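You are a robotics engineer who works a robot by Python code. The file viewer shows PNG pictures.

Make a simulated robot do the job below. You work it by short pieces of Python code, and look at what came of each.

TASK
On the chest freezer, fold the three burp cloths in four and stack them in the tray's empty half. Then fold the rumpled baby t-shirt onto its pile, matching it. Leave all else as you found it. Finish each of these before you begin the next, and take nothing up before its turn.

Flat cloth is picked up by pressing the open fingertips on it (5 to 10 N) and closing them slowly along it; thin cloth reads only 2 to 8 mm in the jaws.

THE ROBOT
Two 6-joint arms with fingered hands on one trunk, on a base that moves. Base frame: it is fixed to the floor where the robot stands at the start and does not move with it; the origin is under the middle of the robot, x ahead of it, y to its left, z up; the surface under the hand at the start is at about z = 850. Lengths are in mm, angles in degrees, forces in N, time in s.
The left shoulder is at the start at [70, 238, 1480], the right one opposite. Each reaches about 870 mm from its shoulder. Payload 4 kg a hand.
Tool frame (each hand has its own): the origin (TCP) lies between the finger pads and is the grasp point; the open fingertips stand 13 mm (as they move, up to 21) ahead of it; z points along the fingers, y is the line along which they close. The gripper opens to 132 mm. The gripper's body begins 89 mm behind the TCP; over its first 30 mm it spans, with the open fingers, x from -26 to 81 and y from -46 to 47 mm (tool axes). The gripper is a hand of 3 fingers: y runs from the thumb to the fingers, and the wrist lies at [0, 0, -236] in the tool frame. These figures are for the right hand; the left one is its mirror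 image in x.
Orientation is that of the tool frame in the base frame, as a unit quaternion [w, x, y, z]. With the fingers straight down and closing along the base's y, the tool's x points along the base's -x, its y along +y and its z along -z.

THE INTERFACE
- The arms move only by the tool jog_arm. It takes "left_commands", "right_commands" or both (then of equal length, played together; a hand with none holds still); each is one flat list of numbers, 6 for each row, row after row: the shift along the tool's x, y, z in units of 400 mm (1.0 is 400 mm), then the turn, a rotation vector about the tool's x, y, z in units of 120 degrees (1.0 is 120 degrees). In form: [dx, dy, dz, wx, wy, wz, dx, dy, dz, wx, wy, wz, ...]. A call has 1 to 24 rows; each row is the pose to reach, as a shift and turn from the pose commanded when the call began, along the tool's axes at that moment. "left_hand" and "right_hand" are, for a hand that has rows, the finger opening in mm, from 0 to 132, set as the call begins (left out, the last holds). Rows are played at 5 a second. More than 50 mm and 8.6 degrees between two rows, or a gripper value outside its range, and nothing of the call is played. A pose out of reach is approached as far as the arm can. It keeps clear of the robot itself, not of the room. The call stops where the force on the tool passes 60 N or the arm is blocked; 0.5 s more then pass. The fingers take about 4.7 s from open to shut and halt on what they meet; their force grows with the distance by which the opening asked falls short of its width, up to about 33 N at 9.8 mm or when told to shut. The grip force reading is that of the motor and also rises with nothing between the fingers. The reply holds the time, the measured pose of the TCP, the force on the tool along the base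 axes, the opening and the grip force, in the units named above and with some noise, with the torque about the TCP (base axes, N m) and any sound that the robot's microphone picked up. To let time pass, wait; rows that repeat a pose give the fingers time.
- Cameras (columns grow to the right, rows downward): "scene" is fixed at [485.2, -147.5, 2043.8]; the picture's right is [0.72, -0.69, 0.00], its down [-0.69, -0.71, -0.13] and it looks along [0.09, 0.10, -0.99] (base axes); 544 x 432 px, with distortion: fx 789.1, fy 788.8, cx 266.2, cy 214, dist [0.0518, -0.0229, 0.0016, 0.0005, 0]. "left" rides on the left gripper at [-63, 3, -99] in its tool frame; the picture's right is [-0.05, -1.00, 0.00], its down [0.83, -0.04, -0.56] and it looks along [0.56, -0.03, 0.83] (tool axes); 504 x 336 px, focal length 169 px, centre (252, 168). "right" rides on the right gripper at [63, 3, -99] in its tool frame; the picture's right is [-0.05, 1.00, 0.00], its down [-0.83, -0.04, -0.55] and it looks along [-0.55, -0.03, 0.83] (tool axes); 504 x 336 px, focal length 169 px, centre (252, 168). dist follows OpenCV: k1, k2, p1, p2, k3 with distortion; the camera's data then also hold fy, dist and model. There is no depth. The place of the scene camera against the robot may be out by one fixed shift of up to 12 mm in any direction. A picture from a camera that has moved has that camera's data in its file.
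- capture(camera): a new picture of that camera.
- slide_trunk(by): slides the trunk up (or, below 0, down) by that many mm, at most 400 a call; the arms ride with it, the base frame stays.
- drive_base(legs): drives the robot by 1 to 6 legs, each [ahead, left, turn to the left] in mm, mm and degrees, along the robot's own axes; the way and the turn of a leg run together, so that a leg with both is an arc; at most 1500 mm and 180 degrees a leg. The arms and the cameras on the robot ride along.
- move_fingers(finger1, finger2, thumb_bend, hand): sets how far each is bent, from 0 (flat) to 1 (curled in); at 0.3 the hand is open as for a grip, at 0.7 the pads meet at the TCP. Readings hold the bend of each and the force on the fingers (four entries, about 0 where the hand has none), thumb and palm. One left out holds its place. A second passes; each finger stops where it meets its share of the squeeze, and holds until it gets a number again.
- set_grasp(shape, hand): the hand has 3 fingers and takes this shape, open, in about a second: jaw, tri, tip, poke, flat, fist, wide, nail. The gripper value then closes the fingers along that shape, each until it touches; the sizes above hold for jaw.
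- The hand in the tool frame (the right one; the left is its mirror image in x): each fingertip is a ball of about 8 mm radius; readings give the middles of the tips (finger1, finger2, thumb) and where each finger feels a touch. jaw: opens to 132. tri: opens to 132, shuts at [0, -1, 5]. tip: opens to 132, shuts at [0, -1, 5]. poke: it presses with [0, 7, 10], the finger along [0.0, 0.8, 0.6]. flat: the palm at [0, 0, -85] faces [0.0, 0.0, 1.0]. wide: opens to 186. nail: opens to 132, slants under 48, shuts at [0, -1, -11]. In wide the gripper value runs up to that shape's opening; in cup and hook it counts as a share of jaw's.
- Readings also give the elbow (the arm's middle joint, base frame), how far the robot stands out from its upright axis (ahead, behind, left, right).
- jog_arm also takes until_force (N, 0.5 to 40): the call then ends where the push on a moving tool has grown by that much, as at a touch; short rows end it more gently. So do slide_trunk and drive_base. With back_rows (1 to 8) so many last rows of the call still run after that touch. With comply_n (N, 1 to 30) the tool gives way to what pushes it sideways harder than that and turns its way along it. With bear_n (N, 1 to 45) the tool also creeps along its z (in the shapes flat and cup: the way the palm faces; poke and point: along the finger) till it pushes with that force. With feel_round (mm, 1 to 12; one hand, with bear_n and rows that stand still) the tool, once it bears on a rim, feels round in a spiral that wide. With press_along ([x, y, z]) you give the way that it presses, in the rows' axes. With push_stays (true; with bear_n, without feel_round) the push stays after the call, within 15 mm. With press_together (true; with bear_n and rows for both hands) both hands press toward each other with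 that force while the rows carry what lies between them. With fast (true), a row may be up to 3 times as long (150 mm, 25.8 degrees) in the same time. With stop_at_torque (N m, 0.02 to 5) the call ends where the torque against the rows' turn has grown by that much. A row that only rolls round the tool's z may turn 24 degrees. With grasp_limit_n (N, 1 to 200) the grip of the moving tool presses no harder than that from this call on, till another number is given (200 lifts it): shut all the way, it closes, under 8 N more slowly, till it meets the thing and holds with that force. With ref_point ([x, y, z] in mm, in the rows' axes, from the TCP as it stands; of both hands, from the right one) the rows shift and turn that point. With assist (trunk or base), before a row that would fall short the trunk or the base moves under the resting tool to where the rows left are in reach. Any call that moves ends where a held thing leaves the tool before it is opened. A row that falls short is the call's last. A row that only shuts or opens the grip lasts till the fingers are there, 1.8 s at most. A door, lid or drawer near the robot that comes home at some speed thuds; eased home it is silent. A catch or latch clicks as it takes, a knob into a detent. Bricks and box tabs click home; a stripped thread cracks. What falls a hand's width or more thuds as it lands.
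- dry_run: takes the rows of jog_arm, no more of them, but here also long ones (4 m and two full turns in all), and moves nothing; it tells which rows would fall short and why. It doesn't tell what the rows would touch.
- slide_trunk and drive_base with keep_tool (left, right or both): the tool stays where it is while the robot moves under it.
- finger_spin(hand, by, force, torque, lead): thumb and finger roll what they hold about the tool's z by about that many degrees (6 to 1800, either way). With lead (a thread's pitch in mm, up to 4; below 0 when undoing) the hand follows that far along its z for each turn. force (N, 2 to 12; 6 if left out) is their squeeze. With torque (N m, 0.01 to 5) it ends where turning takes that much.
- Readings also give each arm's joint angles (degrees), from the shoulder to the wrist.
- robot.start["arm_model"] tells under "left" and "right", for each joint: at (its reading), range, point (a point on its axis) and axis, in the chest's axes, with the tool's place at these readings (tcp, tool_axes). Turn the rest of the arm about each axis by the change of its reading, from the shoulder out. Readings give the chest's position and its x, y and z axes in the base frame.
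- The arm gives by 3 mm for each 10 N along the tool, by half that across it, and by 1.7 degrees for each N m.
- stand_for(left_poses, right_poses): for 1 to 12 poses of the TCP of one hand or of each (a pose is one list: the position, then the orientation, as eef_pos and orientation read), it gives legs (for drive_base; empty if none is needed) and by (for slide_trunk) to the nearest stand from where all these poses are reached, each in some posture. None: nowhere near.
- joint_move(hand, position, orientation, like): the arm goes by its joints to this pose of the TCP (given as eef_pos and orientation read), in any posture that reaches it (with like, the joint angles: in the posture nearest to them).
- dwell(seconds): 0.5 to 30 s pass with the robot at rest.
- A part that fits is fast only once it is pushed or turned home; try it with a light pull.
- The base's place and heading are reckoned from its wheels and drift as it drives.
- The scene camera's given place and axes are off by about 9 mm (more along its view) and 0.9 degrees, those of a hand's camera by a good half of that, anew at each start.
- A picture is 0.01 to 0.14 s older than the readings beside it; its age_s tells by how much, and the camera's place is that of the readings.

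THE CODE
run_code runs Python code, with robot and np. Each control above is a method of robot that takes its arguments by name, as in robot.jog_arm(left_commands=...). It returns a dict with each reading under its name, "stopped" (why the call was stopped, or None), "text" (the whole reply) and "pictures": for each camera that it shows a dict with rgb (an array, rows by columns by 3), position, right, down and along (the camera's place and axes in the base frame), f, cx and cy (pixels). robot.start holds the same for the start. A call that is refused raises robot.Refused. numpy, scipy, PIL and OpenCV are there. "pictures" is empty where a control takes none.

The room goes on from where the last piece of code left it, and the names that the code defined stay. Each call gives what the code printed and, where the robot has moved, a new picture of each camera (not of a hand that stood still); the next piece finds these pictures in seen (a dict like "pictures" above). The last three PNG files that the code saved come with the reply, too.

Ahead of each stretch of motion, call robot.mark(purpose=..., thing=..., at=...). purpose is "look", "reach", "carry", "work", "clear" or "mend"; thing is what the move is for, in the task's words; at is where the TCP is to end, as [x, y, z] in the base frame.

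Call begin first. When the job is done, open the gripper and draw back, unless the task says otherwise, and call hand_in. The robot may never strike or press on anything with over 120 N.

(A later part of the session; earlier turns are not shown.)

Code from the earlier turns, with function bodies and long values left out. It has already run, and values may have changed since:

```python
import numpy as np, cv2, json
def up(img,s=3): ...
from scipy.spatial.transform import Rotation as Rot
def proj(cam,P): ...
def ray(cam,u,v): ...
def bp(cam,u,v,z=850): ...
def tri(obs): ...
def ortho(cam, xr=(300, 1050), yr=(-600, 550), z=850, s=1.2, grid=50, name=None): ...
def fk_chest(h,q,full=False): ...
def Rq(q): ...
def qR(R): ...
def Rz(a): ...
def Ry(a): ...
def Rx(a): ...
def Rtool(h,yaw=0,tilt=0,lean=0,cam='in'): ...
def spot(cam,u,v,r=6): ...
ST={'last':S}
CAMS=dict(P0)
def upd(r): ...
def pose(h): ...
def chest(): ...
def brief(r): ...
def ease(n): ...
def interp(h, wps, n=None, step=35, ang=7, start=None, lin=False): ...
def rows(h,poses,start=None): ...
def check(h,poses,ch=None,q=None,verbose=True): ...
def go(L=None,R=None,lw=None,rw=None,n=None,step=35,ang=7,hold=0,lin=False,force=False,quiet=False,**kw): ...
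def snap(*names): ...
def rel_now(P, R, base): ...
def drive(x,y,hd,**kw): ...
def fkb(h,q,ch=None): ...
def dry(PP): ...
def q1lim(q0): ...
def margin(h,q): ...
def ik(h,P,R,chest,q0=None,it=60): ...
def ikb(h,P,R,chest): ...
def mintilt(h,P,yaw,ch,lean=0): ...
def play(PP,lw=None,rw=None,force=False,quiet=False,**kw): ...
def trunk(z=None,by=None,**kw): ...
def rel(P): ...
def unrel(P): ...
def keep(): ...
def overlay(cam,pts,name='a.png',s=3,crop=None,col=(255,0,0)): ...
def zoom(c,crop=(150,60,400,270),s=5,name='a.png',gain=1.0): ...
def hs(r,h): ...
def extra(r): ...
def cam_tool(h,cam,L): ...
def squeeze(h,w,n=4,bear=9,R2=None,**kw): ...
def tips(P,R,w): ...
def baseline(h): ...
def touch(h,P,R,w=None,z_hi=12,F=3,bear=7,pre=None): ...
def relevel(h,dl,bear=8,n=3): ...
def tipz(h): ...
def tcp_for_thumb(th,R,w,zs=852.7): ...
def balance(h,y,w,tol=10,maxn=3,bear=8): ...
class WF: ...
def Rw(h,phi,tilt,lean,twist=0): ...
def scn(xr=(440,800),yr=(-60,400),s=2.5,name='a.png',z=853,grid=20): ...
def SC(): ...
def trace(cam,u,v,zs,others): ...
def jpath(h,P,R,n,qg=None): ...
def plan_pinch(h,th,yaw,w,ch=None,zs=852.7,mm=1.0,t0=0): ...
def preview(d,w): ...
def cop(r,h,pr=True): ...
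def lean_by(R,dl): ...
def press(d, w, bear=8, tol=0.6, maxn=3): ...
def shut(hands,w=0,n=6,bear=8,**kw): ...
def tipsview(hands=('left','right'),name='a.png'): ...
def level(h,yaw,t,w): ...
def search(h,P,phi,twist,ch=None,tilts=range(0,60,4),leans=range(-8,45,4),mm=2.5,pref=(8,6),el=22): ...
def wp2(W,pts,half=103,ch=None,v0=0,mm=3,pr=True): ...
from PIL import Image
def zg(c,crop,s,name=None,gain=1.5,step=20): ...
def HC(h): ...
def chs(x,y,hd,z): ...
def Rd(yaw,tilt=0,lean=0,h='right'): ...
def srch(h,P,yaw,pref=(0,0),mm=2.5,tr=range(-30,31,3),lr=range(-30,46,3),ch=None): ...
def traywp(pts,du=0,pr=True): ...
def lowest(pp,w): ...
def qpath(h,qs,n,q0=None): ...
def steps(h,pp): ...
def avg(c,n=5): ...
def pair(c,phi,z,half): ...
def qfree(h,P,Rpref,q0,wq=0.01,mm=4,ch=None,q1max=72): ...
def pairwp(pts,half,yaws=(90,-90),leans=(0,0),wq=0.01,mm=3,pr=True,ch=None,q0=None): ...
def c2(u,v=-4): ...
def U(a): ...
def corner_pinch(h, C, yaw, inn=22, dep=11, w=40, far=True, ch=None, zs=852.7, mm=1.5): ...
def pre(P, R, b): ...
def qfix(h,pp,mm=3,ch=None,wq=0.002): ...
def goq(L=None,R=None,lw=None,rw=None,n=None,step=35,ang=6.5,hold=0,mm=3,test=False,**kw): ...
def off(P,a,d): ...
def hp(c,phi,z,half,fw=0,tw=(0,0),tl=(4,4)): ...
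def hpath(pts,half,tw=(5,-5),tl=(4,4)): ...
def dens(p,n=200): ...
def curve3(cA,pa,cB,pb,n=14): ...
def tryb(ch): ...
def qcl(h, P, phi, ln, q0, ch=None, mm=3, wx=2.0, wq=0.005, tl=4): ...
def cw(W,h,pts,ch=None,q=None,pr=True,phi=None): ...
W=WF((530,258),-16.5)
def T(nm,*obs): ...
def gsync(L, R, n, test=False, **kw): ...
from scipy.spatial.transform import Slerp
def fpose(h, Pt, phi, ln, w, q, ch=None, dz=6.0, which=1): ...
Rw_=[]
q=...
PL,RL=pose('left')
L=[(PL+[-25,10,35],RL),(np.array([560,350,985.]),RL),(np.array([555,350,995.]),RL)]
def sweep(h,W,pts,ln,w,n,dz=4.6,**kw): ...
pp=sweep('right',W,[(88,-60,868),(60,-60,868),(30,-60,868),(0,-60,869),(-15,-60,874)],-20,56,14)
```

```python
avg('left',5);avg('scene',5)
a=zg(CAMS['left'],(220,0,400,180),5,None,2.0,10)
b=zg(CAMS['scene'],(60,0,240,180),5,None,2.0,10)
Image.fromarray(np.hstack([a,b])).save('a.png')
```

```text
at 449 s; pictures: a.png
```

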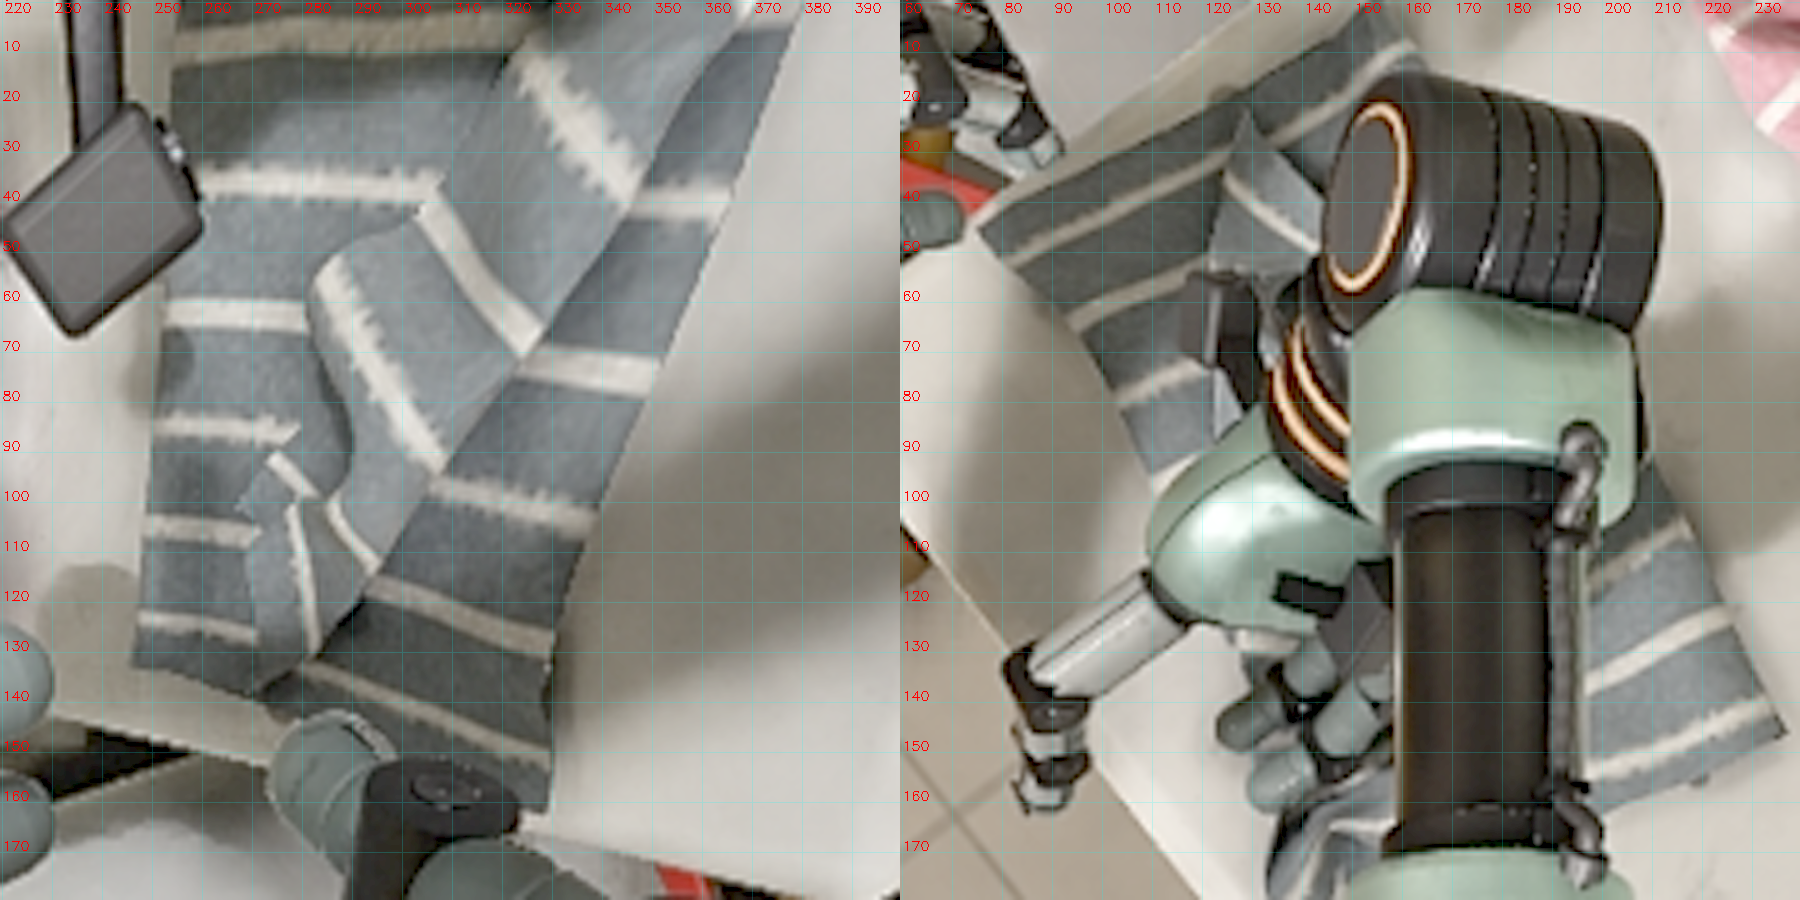

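```python
Lc=HC('left');S=SC()
for nm,p in [('4 end',(305,40)),('3 end',(285,52)),('pocket',(289,85)),('2 end',(274,91)),('corner',(268,100)),('1 end',(278,101)),('1 ridge',(282,130)),('2 ridge',(293,113)),('3 ridge',(307,94)),('4 ridge',(327,68)),('fold1',(248,124)),('fold3',(251,85)),('hem3',(337,104)),('Lcorner',(329,161))]:
    print(nm,[W.inv(bp(Lc,*p,z)).round().tolist() for z in (856,870,885)])
q=np.array(ST['last']['right_joint angles']); Rw_=[]
for a,b,z in [(-12,-55,900),(40,-25,915),(100,15,905),(106,22,880),(105,26,869)]:
    P,r_,q=fpose('right',W.p(a,b,z),W.phi,-20,56,q,dz=4.6); Rw_.append((P,r_)); print(P.round(),(Rz(-W.phi)@r_[:,2]).round(2),q.round(),tips(P,r_,56)[:,2].round())
for a,b,z in [(92,55,869),(60,80,870),(20,105,872),(0,115,876)]:
    P,r_,q=fpose('right',W.p(a,b,z),W.phi,-20,56,q,dz=4.6); print(P.round(),(Rz(-W.phi)@r_[:,2]).round(2),q.round(),tips(P,r_,56)[:,2].round())
qL,p,rL,dv=qfree('left',np.array([410,330,1080.]),Rw('left',5,4,20,0),ST['last']['left_joint angles']); print(qL.round(),p.round(),rL[:,2].round(2),dv)
```

```text
4 end [[56.0, 7.0, 856.0], [48.0, 9.0, 870.0], [39.0, 11.0, 885.0]]
3 end [[81.0, 20.0, 856.0], [71.0, 21.0, 870.0], [61.0, 23.0, 885.0]]
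pocket [[65.0, 57.0, 856.0], [57.0, 56.0, 870.0], [48.0, 55.0, 885.0]]
2 end [[89.0, 68.0, 856.0], [79.0, 67.0, 870.0], [68.0, 65.0, 885.0]]
corner [[97.0, 83.0, 856.0], [87.0, 80.0, 870.0], [75.0, 77.0, 885.0]]
1 end [[79.0, 81.0, 856.0], [69.0, 78.0, 870.0], [59.0, 75.0, 885.0]]
1 ridge [[62.0, 120.0, 856.0], [54.0, 115.0, 870.0], [45.0, 109.0, 885.0]]
2 ridge [[50.0, 91.0, 856.0], [43.0, 88.0, 870.0], [34.0, 85.0, 885.0]]
3 ridge [[36.0, 64.0, 856.0], [30.0, 62.0, 870.0], [23.0, 61.0, 885.0]]
4 ridge [[20.0, 33.0, 856.0], [14.0, 33.0, 870.0], [8.0, 34.0, 885.0]]
fold1 [[134.0, 131.0, 856.0], [121.0, 125.0, 870.0], [107.0, 119.0, 885.0]]
fold3 [[135.0, 67.0, 856.0], [122.0, 65.0, 870.0], [109.0, 64.0, 885.0]]
hem3 [[-4.0, 68.0, 856.0], [-8.0, 66.0, 870.0], [-12.0, 64.0, 885.0]]
Lcorner [[-18.0, 138.0, 856.0], [-21.0, 132.0, 870.0], [-24.0, 125.0, 885.0]]
[481. 216. 928.] [-0.69 -0.   -0.73] [  33.  -11.    0.   59.   31. -112.   70.] [899. 900. 951.]
[533. 232. 937.] [-0.49 -0.05 -0.87] [  41.  -13.    0.   51.   16. -109.   68.] [914. 915. 951.]
[599. 253. 922.] [-0.34  0.   -0.94] [ 53. -11.   0.  31.  11. -94.  64.] [904. 904. 930.]
[606. 258. 896.] [-0.31  0.05 -0.95] [ 52. -11.   0.  28.  11. -87.  61.] [880. 879. 903.]
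[606. 261. 884.] [-0.3   0.08 -0.95] [ 51. -11.   0.  28.  11. -84.  61.] [869. 867. 891.]
[600. 292. 883.] [-0.26  0.16 -0.95] [ 51. -13.   0.  28.   9. -78.  61.] [870. 866. 888.]
[577. 323. 885.] [-0.3   0.24 -0.92] [ 50. -15.   0.  28.  13. -74.  60.] [872. 867. 892.]
[547. 354. 891.] [-0.45  0.36 -0.81] [ 48. -15.   0.  28.  26. -70.  51.] [876. 867. 903.]
[532. 366. 896.] [-0.53  0.42 -0.74] [ 47. -14.   0.  28.  34. -69.  45.] [881. 870. 910.]
[  13.   -6.    0.  125.   21. -111.  -24.] [ 410.  330. 1080.] [ 0.57 -0.1  -0.82] 15.263404567456105
at 449 s; pictures: none, as the robot has not moved
```

```python
q=np.array(ST['last']['right_joint angles']); Rw_=[]
for a,b,z in [(-12,-55,900),(40,-35,915),(90,0,903),(97,15,880),(94,24,869.5)]:
    P,r_,q=fpose('right',W.p(a,b,z),W.phi,-20,56,q,dz=4.6); Rw_.append((P,r_))
PL,RL=pose('left')
Lw=[(PL+(np.array([410,330,1080.])-PL)*t,Slerp([0,1],Rot.from_matrix([RL,rL]))(t).as_matrix()) for t in (0.25,0.6,0.9,0.98,1)]
robot.mark(purpose='reach',thing='blue burp cloth: the turned-back flap',at=[float(x) for x in Rw_[-1][0].round()])
r=gsync(Lw,Rw_,12)
pp=sweep('right',W,[(78,48,869.5),(52,76,870),(22,103,872.5),(2,116,877)],-20,56,14)
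robot.mark(purpose='work',thing='blue burp cloth: turn the flap over',at=[float(x) for x in pp[-1][0].round()])
r=play({'right':pp})
avg('scene',3);avg('left',2);avg('right',3)
scn(xr=(420,800),yr=(40,420),s=2.5)
```

```text
dist [175, 167, 161, 157, 159, 171, 192, 218, 240, 259, 271, 277] (np.float64(20.9), np.float64(2.1)) (np.float64(22.5), np.float64(6.4)) low 982 868
NOTE ["left joints allow a turn about the tool's z of: [140.0, -190.0]", "right joints allow a turn about the tool's z of: [110.0, -230.0]"]
t 452.1 stopped None
  left [409.8, 330.6, 1080.6] F [-0.3, -0.3, -0.2] w 29.3 gf 0.0 q [12.5, -4.8, 0.0, 125.7, 22.2, -111.1, -23.4]
  right [593.8, 262.4, 885.7] F [0.4, 0.6, -0.3] w 55.7 gf 0.1 q [49.3, -12.1, 0.0, 32.3, 10.0, -86.9, 62.0]
[586. 290. 884.] [-0.28  0.12 -0.95] [ 51. -14.   0.  28.   9. -80.  63.] [870. 867. 890.]
[569. 322. 886.] [-0.33  0.22 -0.92] [ 50. -15.   0.  28.  14. -76.  60.] [872. 867. 894.]
[549. 352. 891.] [-0.45  0.35 -0.82] [ 48. -15.   0.  28.  25. -71.  52.] [877. 867. 903.]
[534. 366. 897.] [-0.52  0.42 -0.75] [ 47. -14.   0.  28.  33. -69.  46.] [882. 871. 910.]
(np.float64(14.2), np.float64(2.9)) 0 low 858.5
NOTE ["right joints allow a turn about the tool's z of: [120.0, -210.0]"]
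t 455.4 stopped None
  left [409.2, 330.2, 1080.6] F [-0.1, -0.4, 0.1] w 29.3 gf 0.0 q [12.4, -4.8, 0.0, 125.8, 22.2, -111.2, -23.4]
  right [534.4, 366.3, 896.7] F [0.2, 1.3, 0.2] w 55.7 gf 0.0 q [46.3, -14.9, 0.0, 29.8, 32.4, -69.6, 46.0]
at 455 s; pictures: scene, right, left, a.png
```

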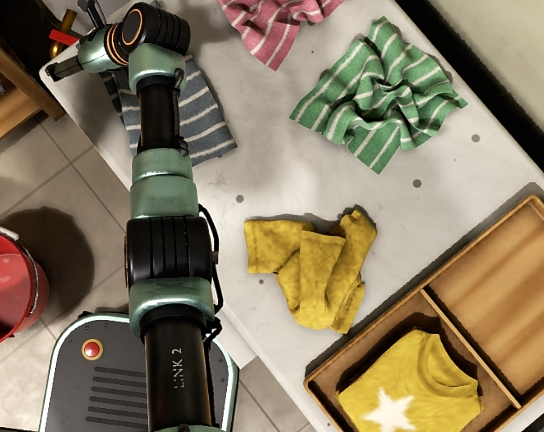

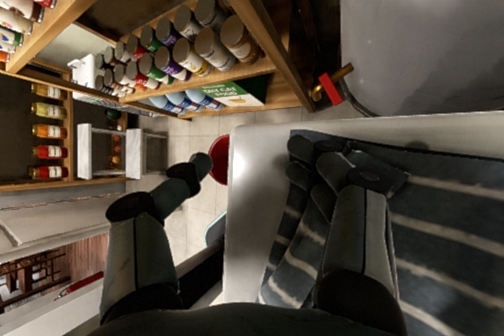

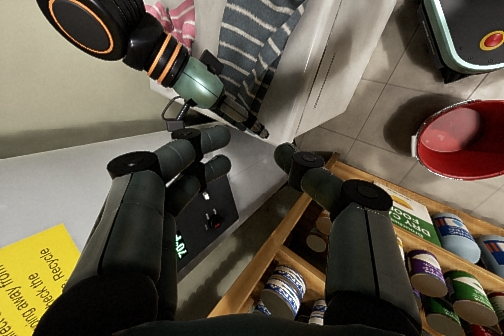

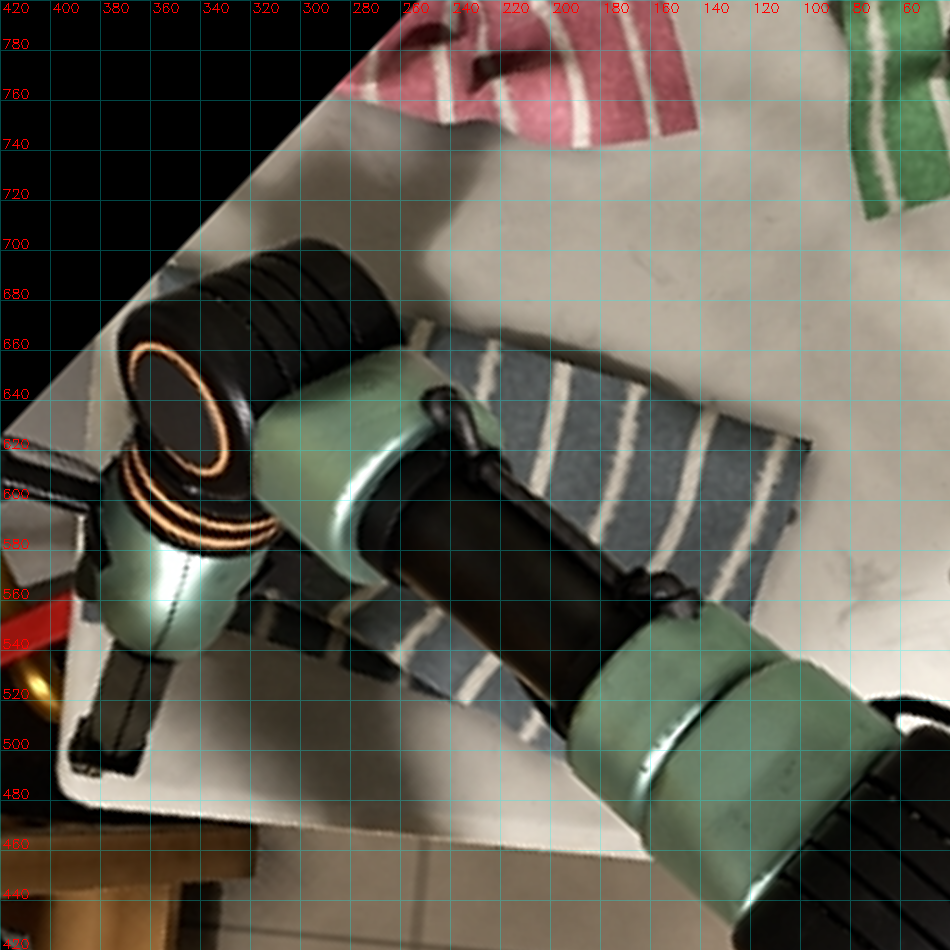

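```python
avg('left',5);avg('right',6)
a=zg(CAMS['left'],(190,0,330,140),6,None,2.0,10)
b=zg(CAMS['right'],(240,100,504,336),3.55,None,2.4,20)
Image.fromarray(np.hstack([a[:837],b[:837]])).save('a.png')
```

```text
at 455 s; pictures: a.png
```

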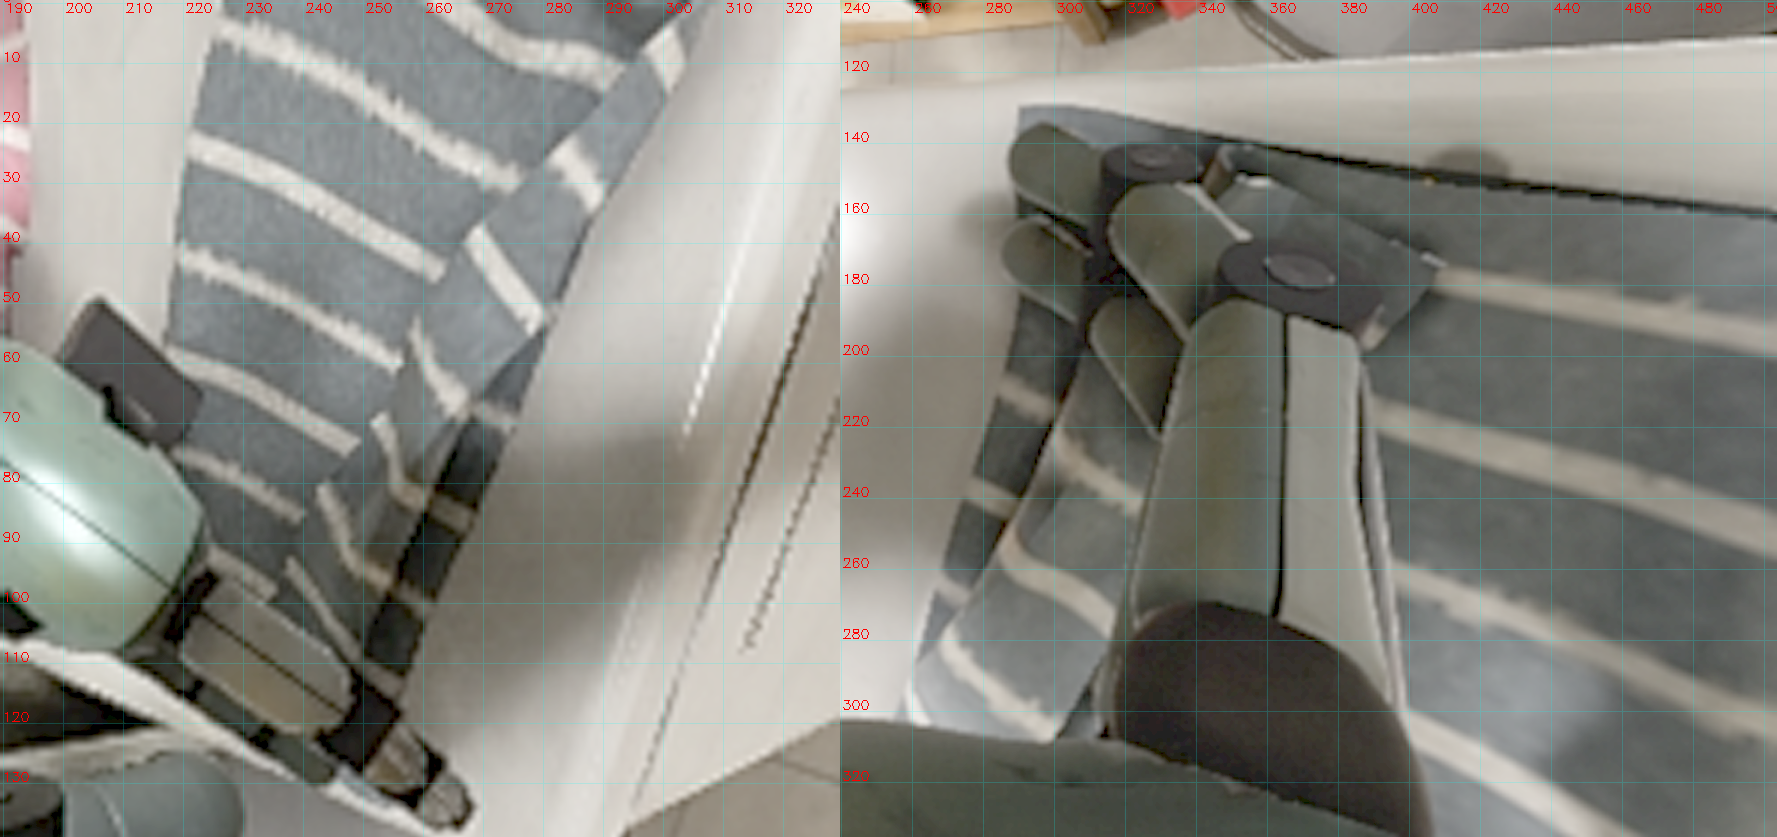

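```python
PR,RR=pose('right')
R=[(PR+[0,-5,35],RR)]+cw(W,'right',[(40,20,100,-15),(60,-120,110,-5)])
robot.mark(purpose='clear',thing='blue burp cloth',at=[float(x) for x in R[-1][0].round()])
r=goq(None,R)
avg('scene',5);avg('left',3);avg('right',3)
scn(xr=(420,800),yr=(40,420),s=2.5)
```

```text
r [574. 266. 953.] 0.0 [47, -14, 0, 47, 9, -102, 66] z [-0.34  0.03 -0.94] x [-0.    1.    0.03]
r [553. 126. 963.] 0.2 [13, -7, 0, 105, 13, -112, 59] z [-0.21  0.26 -0.94] x [-0.01  0.96  0.27]
right dev max 4 end 0 (np.float64(32.8), np.float64(7.3))
NOTE ["right joints allow a turn about the tool's z of: [110.0, -230.0]"]
t 458.6 stopped None
  left [409.2, 329.7, 1080.8] F [-0.1, 0.0, 0.2] w 29.3 gf 0.0 q [12.4, -4.8, 0.0, 125.6, 22.2, -111.1, -23.4]
  right [553.1, 125.7, 963.6] F [-0.3, 0.7, 0.1] w 55.7 gf 0.0 q [13.5, -7.5, 0.0, 105.1, 12.4, -112.6, 58.2]
at 459 s; pictures: scene, right, a.png
```

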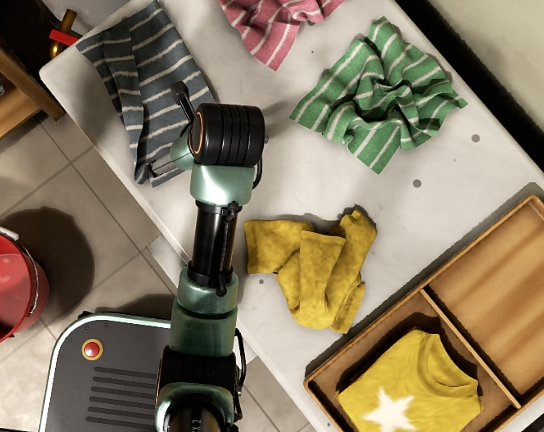

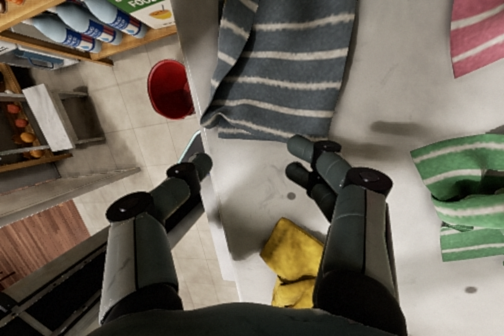

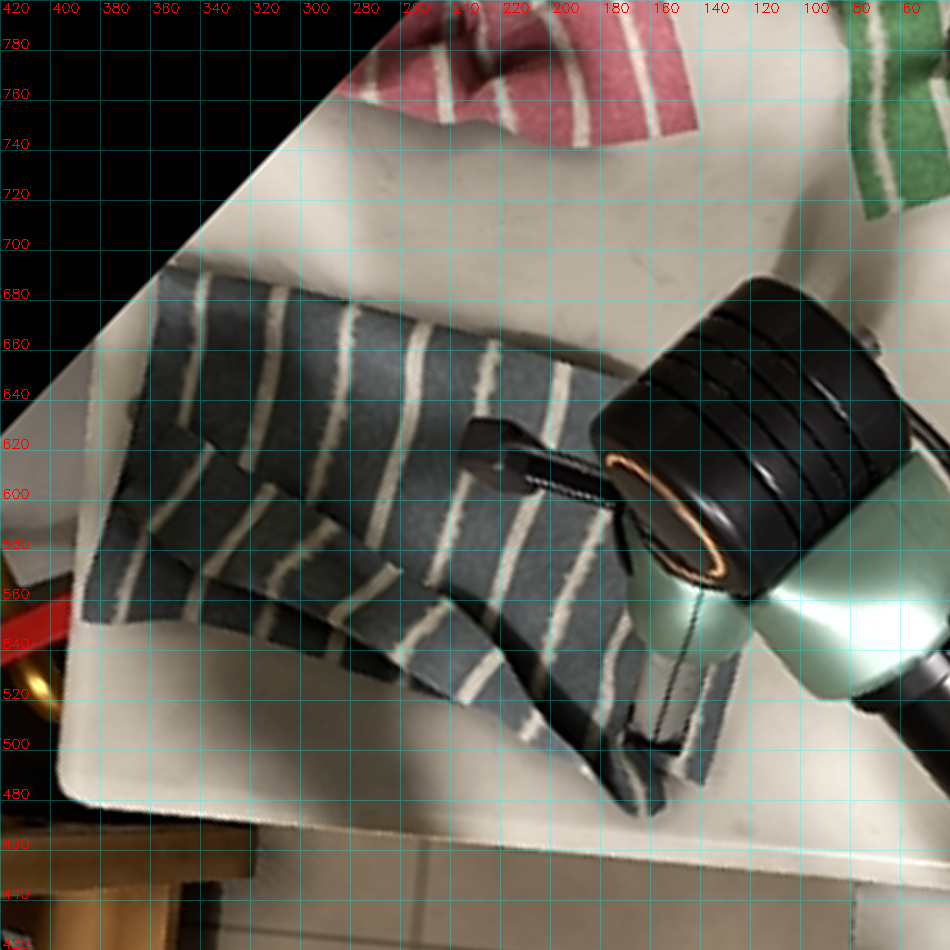

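```python
S=SC();Rc=HC('right');Lc=HC('left')
a=zg(CAMS['scene'],(70,0,240,190),4.6,None,2.0,10)
b=zg(CAMS['right'],(190,0,380,150),4.6*190/150,None,1.8,10)
Image.fromarray(a).save('a.png');Image.fromarray(b).save('b.png')
for hd in (46,50,54):
    ch=chs(92,-72,hd,1365)
    for th,w in ((W.p(82,88,0),16),(W.p(-25,116,0),123)):
        o=plan_pinch('right',th[:2],-31.5,w,ch=ch,zs=854.7); print(hd,None if o is None else (o[0].round(),o[2],ikb('right',o[0],o[1],ch)[1].round()))
```

```text
46 (array([647., 310., 869.]), 6, array([ 50.,  -9.,   0.,  30.,  -6., -75.,  86.]))
46 (array([598., 339., 869.]), 6, array([ 49., -15.,   0.,  31., -10., -75.,  90.]))
50 (array([648., 310., 869.]), 2, array([ 50.,  -5.,   0.,  31.,  -2., -79.,  86.]))
50 (array([599., 340., 869.]), 2, array([ 49., -11.,   0.,  32.,  -7., -79.,  91.]))
54 (array([648., 310., 868.]), 0, array([ 47.,  -1.,   0.,  37.,   1., -84.,  86.]))
54 (array([599., 340., 868.]), 0, array([ 46.,  -7.,   0.,  38.,  -4., -84.,  91.]))
at 459 s; pictures: a.png, b.png
```

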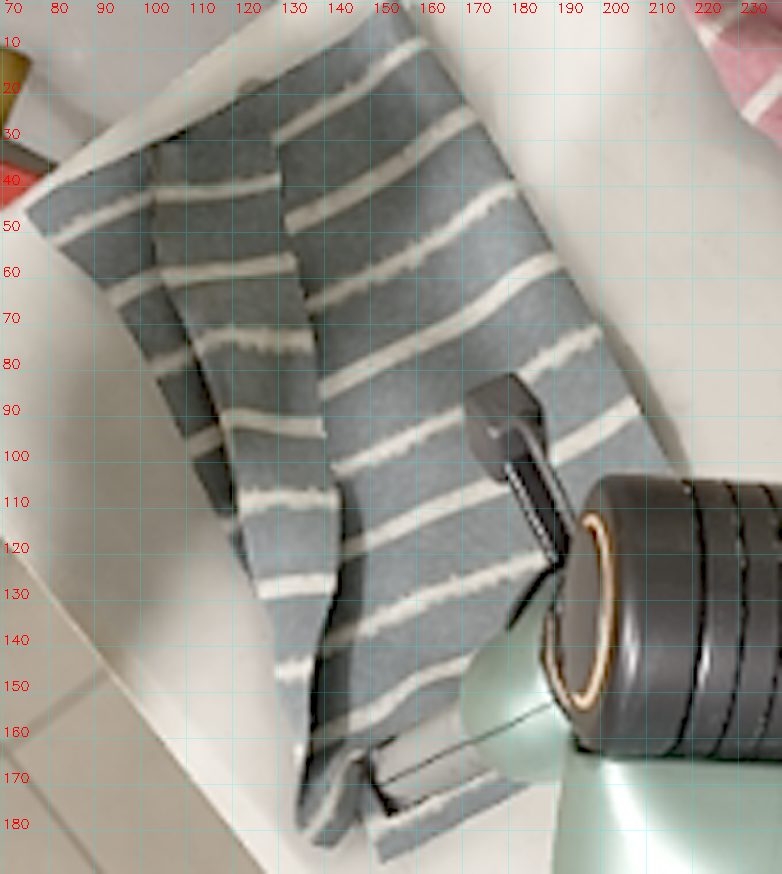

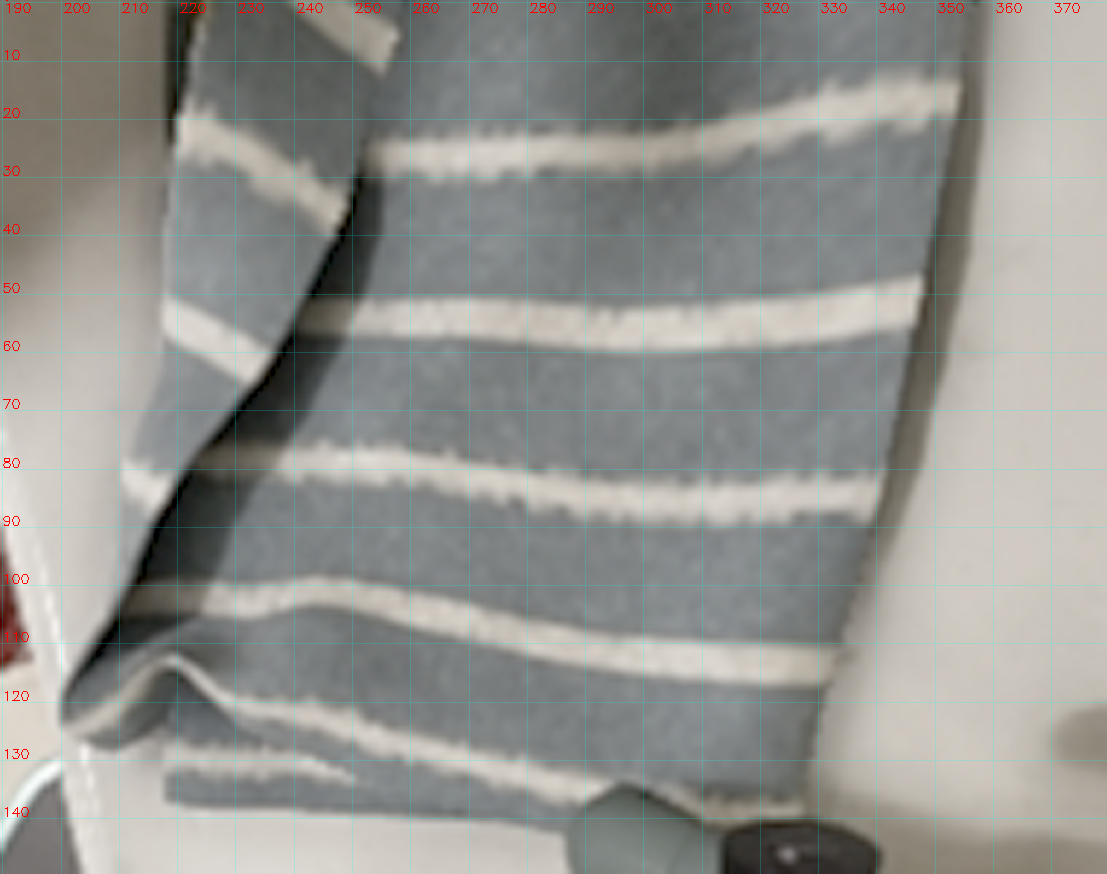

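```python
robot.mark(purpose='reach',thing='blue burp cloth: the turned-back flap',at=[645,308,890])
r=drive(88,-72,52)
yaw=-31.5
P0,R0_,t=plan_pinch('right',W.p(83,87,0)[:2],yaw,16,zs=854.7); print(P0,t)
R=[(np.array([590,262,945.]),Slerp([0,1],Rot.from_matrix([pose('right')[1],R0_]))(0.6).as_matrix()),(P0+[0,0,24],R0_)]
r=goq(None,R,rw=16)
avg('right',3);avg('scene',2)
preview({'right':(P0,R0_)},22)
```

```text
t 460.1 stopped None
  left [297.0, 396.6, 1080.6] F [0.0, -0.5, 0.0] w 29.3 gf 0.0 q [12.6, -5.0, 0.0, 125.5, 21.9, -111.3, -23.5]
  right [486.4, 234.2, 963.2] F [-0.3, 0.4, 0.2] w 55.7 gf 0.1 q [13.5, -7.5, 0.0, 105.0, 12.4, -112.5, 58.2]
[87.0, -66.9, 51.6] [87.3, -67.5, 1365.2]
[648.4594089  309.16185975 868.39761194] 0
NOTE ["right joints allow a turn about the tool's z of: [80.0, -250.0]"]
t 462.1 stopped None
  left [296.3, 395.9, 1081.0] F [0.0, -0.4, 0.1] w 29.3 gf 0.1 q [12.5, -5.0, 0.0, 125.8, 21.8, -111.4, -23.5]
  right [648.6, 308.7, 892.6] F [0.2, 0.2, -0.1] w 15.4 gf 0.1 q [49.3, -2.3, 0.0, 37.4, 0.2, -86.8, 84.9]
at 462 s; pictures: scene, right, left, a.png
```

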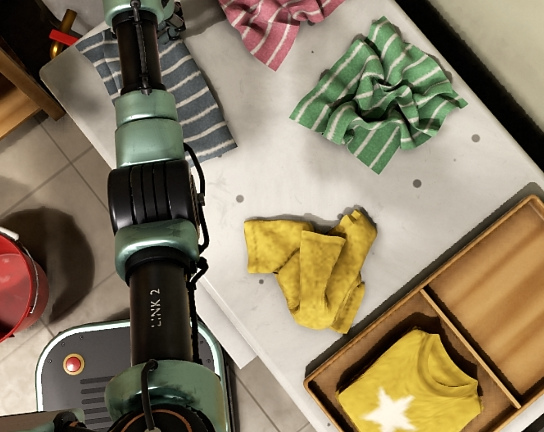

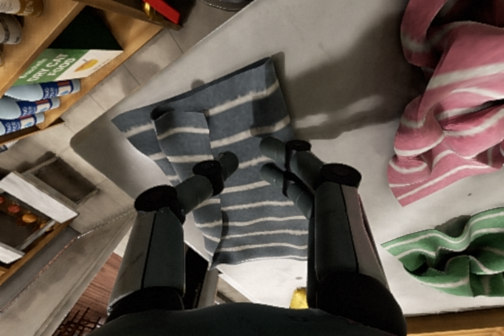

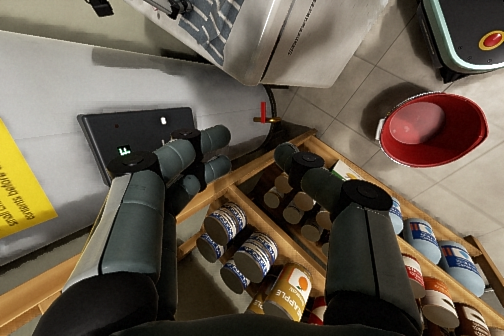

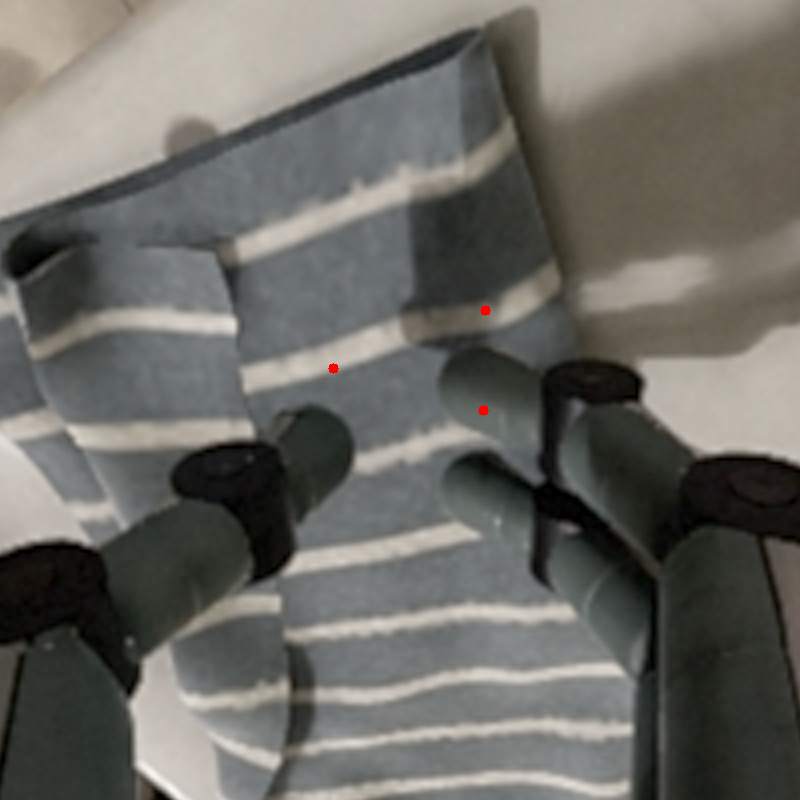

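```python
def spread(h,w0,w1,bear=5,pin=1,v=28.0,extra_rows=1):
    # open the hand from w0 to w1 while the pinning side (+1 fingers, -1 thumb) stays put
    P,R=pose(h); d=R[:,1].copy(); d[2]=0; d/=np.linalg.norm(d)
    n=int(np.ceil(abs(w1-w0)/v*5)); pp=[(P-pin*d*(w1-w0)/2*(i+1)/n,R) for i in range(n)]; pp+=[pp[-1]]*extra_rows
    r=upd(robot.jog_arm(**{h+'_commands':rows(h,pp),h+'_hand':float(w1)},bear_n=bear)); brief(r); print(r[h+'_finger forces'],r[h+'_fingertips']); return r
P0,R0_,t=plan_pinch('right',W.p(78,88,0)[:2],yaw,16,zs=854.7)
R0_=lean_by(R0_,0)
robot.mark(purpose='work',thing='blue burp cloth: smooth the flap open',at=[600,338,868])
ys=press({'right':(P0,R0_)},16,bear=5,maxn=0)
print(ST['last']['right_finger forces'],ST['last']['right_fingertips'],ST['last'].get('right_touch'))
```

```text
right cop 14.4 Fz -6.1 z 866.2 lean -1.6 w 16.7 ff [0.0, 0.1, 0.0, 0.0, 0.1, 0.0]
[0.0, 0.1, 0.0, 0.0, 0.1, 0.0] [[12.1, 14.9, 4.8], [-11.8, 16.7, 4.8], [-0.2, -17.4, 4.1]] [None, [-16.1, 6.2, 11.2], None]
at 464 s; pictures: scene, right
```

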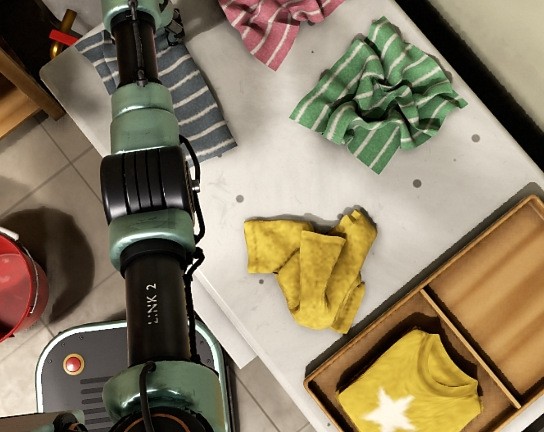

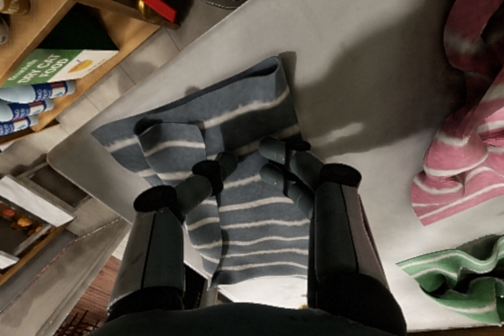

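```python
def spread(h,w0,w1,bear=5,pin=1,v=28.0,extra_rows=1,lean=0.0):
    P,R=pose(h); d=R[:,1].copy(); d[2]=0; d/=np.linalg.norm(d)
    l0=np.degrees(np.arcsin(R[2,1]))
    n=int(np.ceil(abs(w1-w0)/v*5)); pp=[(P-pin*d*(w1-w0)/2*(i+1)/n,lean_by(R,(lean-l0)*min(1,(i+1)/2))) for i in range(n)]; pp+=[pp[-1]]*extra_rows
    print('lean',l0,np.degrees(np.arcsin(pp[-1][1][2,1])))
    r=upd(robot.jog_arm(**{h+'_commands':rows(h,pp),h+'_hand':float(w1)},bear_n=bear)); brief(r); print(r[h+'_fingertips']); cop(r,h); return r
r=spread('right',16,122,bear=5)
avg('right',3)
Image.fromarray(zg(CAMS['right'],(60,30,400,300),3,None,2.0)).save('a.png')
```

```text
lean -1.5920185556378126 2.729687853818608e-16
t 468.1 stopped None
  left [296.2, 396.2, 1081.0] F [-0.1, -0.3, 0.0] w 29.3 gf 0.0 q [12.5, -5.0, 0.0, 125.6, 21.8, -111.4, -23.6]
  right [599.3, 341.3, 864.0] F [0.6, -0.8, 5.3] w 121.8 gf 0.0 q [52.6, -8.0, 0.0, 25.2, -4.4, -78.0, 90.5]
[[12.4, 69.1, 4.8], [-11.8, 68.6, 4.3], [-0.1, -70.1, 4.0]]
   right cop -16.1 Fz -5.4 z 864.0 lean -0.6 w 121.8 ff [0.3, 1.0, 0.1, 0.0, 0.0, 0.0]
at 468 s; pictures: scene, right, a.png
```

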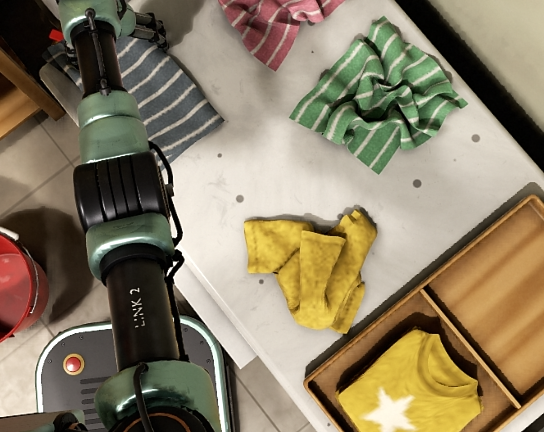

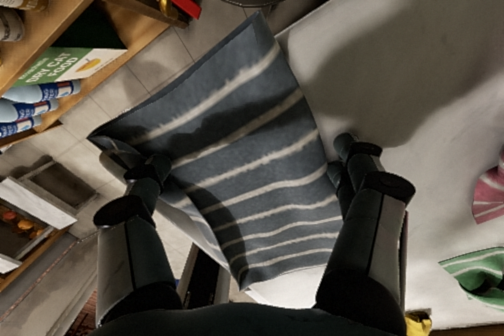

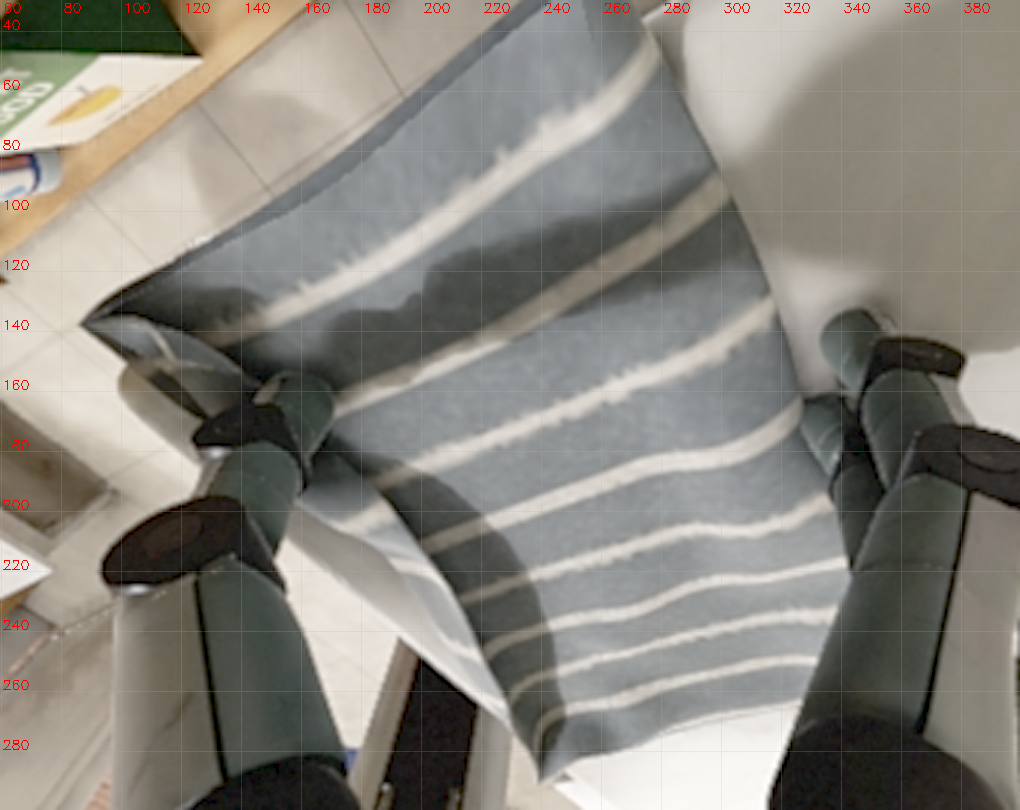

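```python
avg('left',4);avg('scene',4)
Image.fromarray(zg(CAMS['left'],(150,0,330,120),6,None,1.7,10)).save('a.png')
scn(xr=(420,800),yr=(60,440),s=2.3,name='b.png')
Rc=HC('right')
for nm,p in [('Lnear corner',(88,138)),('Lfar corner',(262,10)),('Rnear',(241,290)),('R fold',(335,262)),('fold3',(318,131)),('fold5',(335,195)),('flap5',(213,230)),('flap3',(185,193))]: print(nm,bp(Rc,*p,856).round())
```

```text
Lnear corner [516. 418. 856.]
Lfar corner [649. 405. 856.]
Rnear [460. 164. 856.]
R fold [601. 166. 856.]
fold3 [648. 334. 856.]
fold5 [638. 272. 856.]
flap5 [520. 294. 856.]
flap3 [534. 345. 856.]
at 468 s; pictures: a.png, b.png
```

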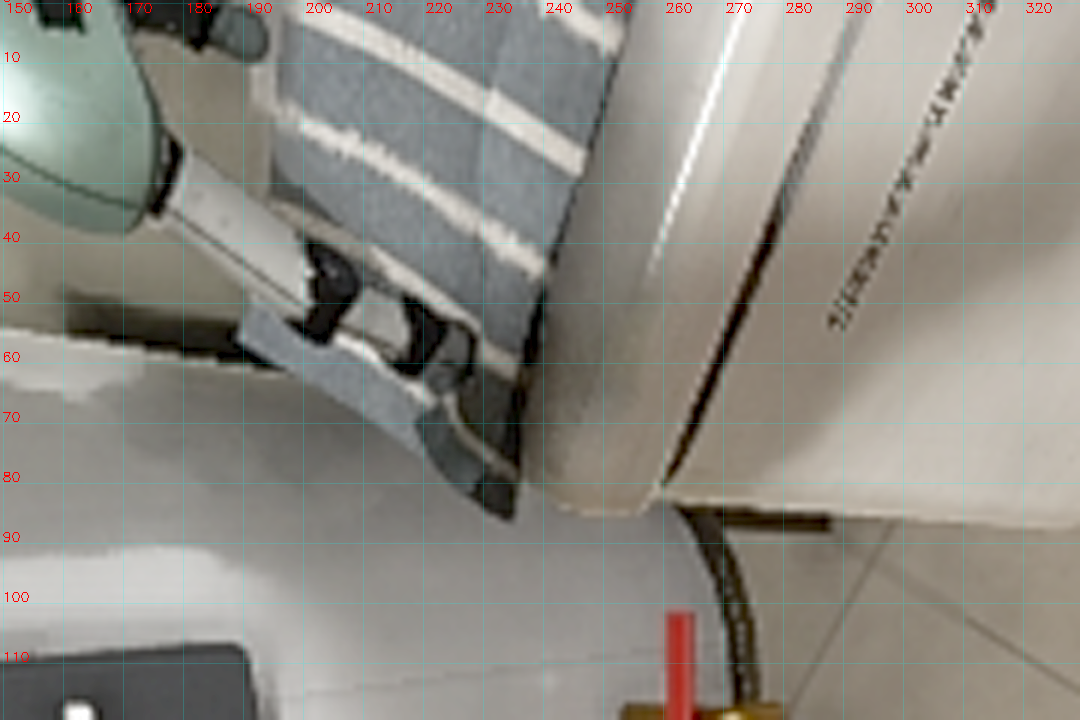

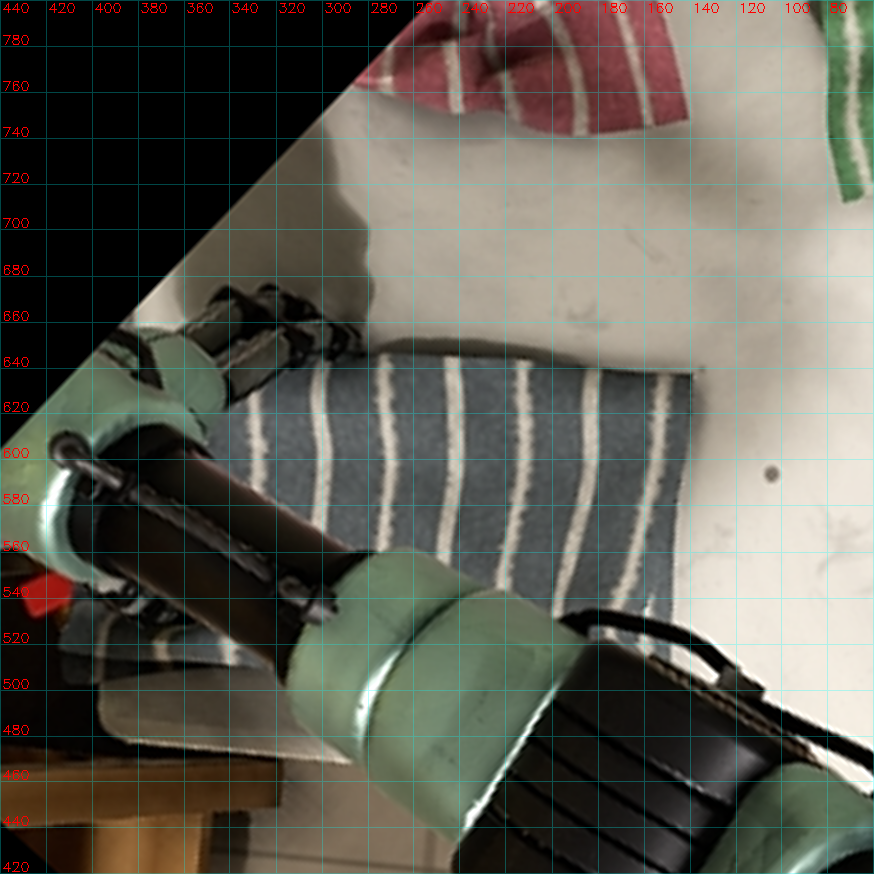

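```python
PR,RR=pose('right')
robot.mark(purpose='mend',thing='blue burp cloth: take the standing hem',at=[600,290,950])
pp=[(PR+[0,0,z],RR) for z in (4,12,26,42)]
q,p,r_=qcl('right',np.array([590,300,950.]),-8,-10,ST['last']['right_joint angles'])
pp+=[(PR+[0,-4,58],RR)]+[(PR+(p-PR)*t+[0,0,58*(1-t)],Slerp([0,1],Rot.from_matrix([RR,r_]))(t).as_matrix()) for t in (0.25,0.5,0.75,0.92,1)]
r=play({'right':pp})
r=drive(88,-72,36)
avg('scene',5);avg('right',3);avg('left',3)
scn(xr=(420,800),yr=(60,440),s=2.5)
```

```text
NOTE ["right joints allow a turn about the tool's z of: [100.0, -230.0]"]
t 470.5 stopped None
  left [296.6, 396.5, 1080.8] F [0.0, -0.4, 0.0] w 29.3 gf 0.0 q [12.5, -5.0, 0.0, 125.7, 21.9, -111.4, -23.5]
  right [588.6, 298.7, 948.5] F [-0.4, 0.8, -0.3] w 122.5 gf 0.0 q [38.2, -3.5, 0.0, 66.4, 7.8, -105.3, 63.9]
t 472.3 stopped None
  left [415.2, 317.0, 1080.8] F [-0.3, -0.3, 0.1] w 29.3 gf 0.0 q [12.5, -5.0, 0.0, 125.7, 21.8, -111.4, -23.5]
  right [670.1, 144.8, 947.9] F [0.0, 0.5, -0.3] w 122.5 gf 0.1 q [38.3, -3.6, 0.0, 66.0, 7.7, -105.3, 63.5]
[86.3, -75.7, 36.2] [89.3, -73.6, 1365.2]
at 472 s; pictures: scene, right, left, a.png
```

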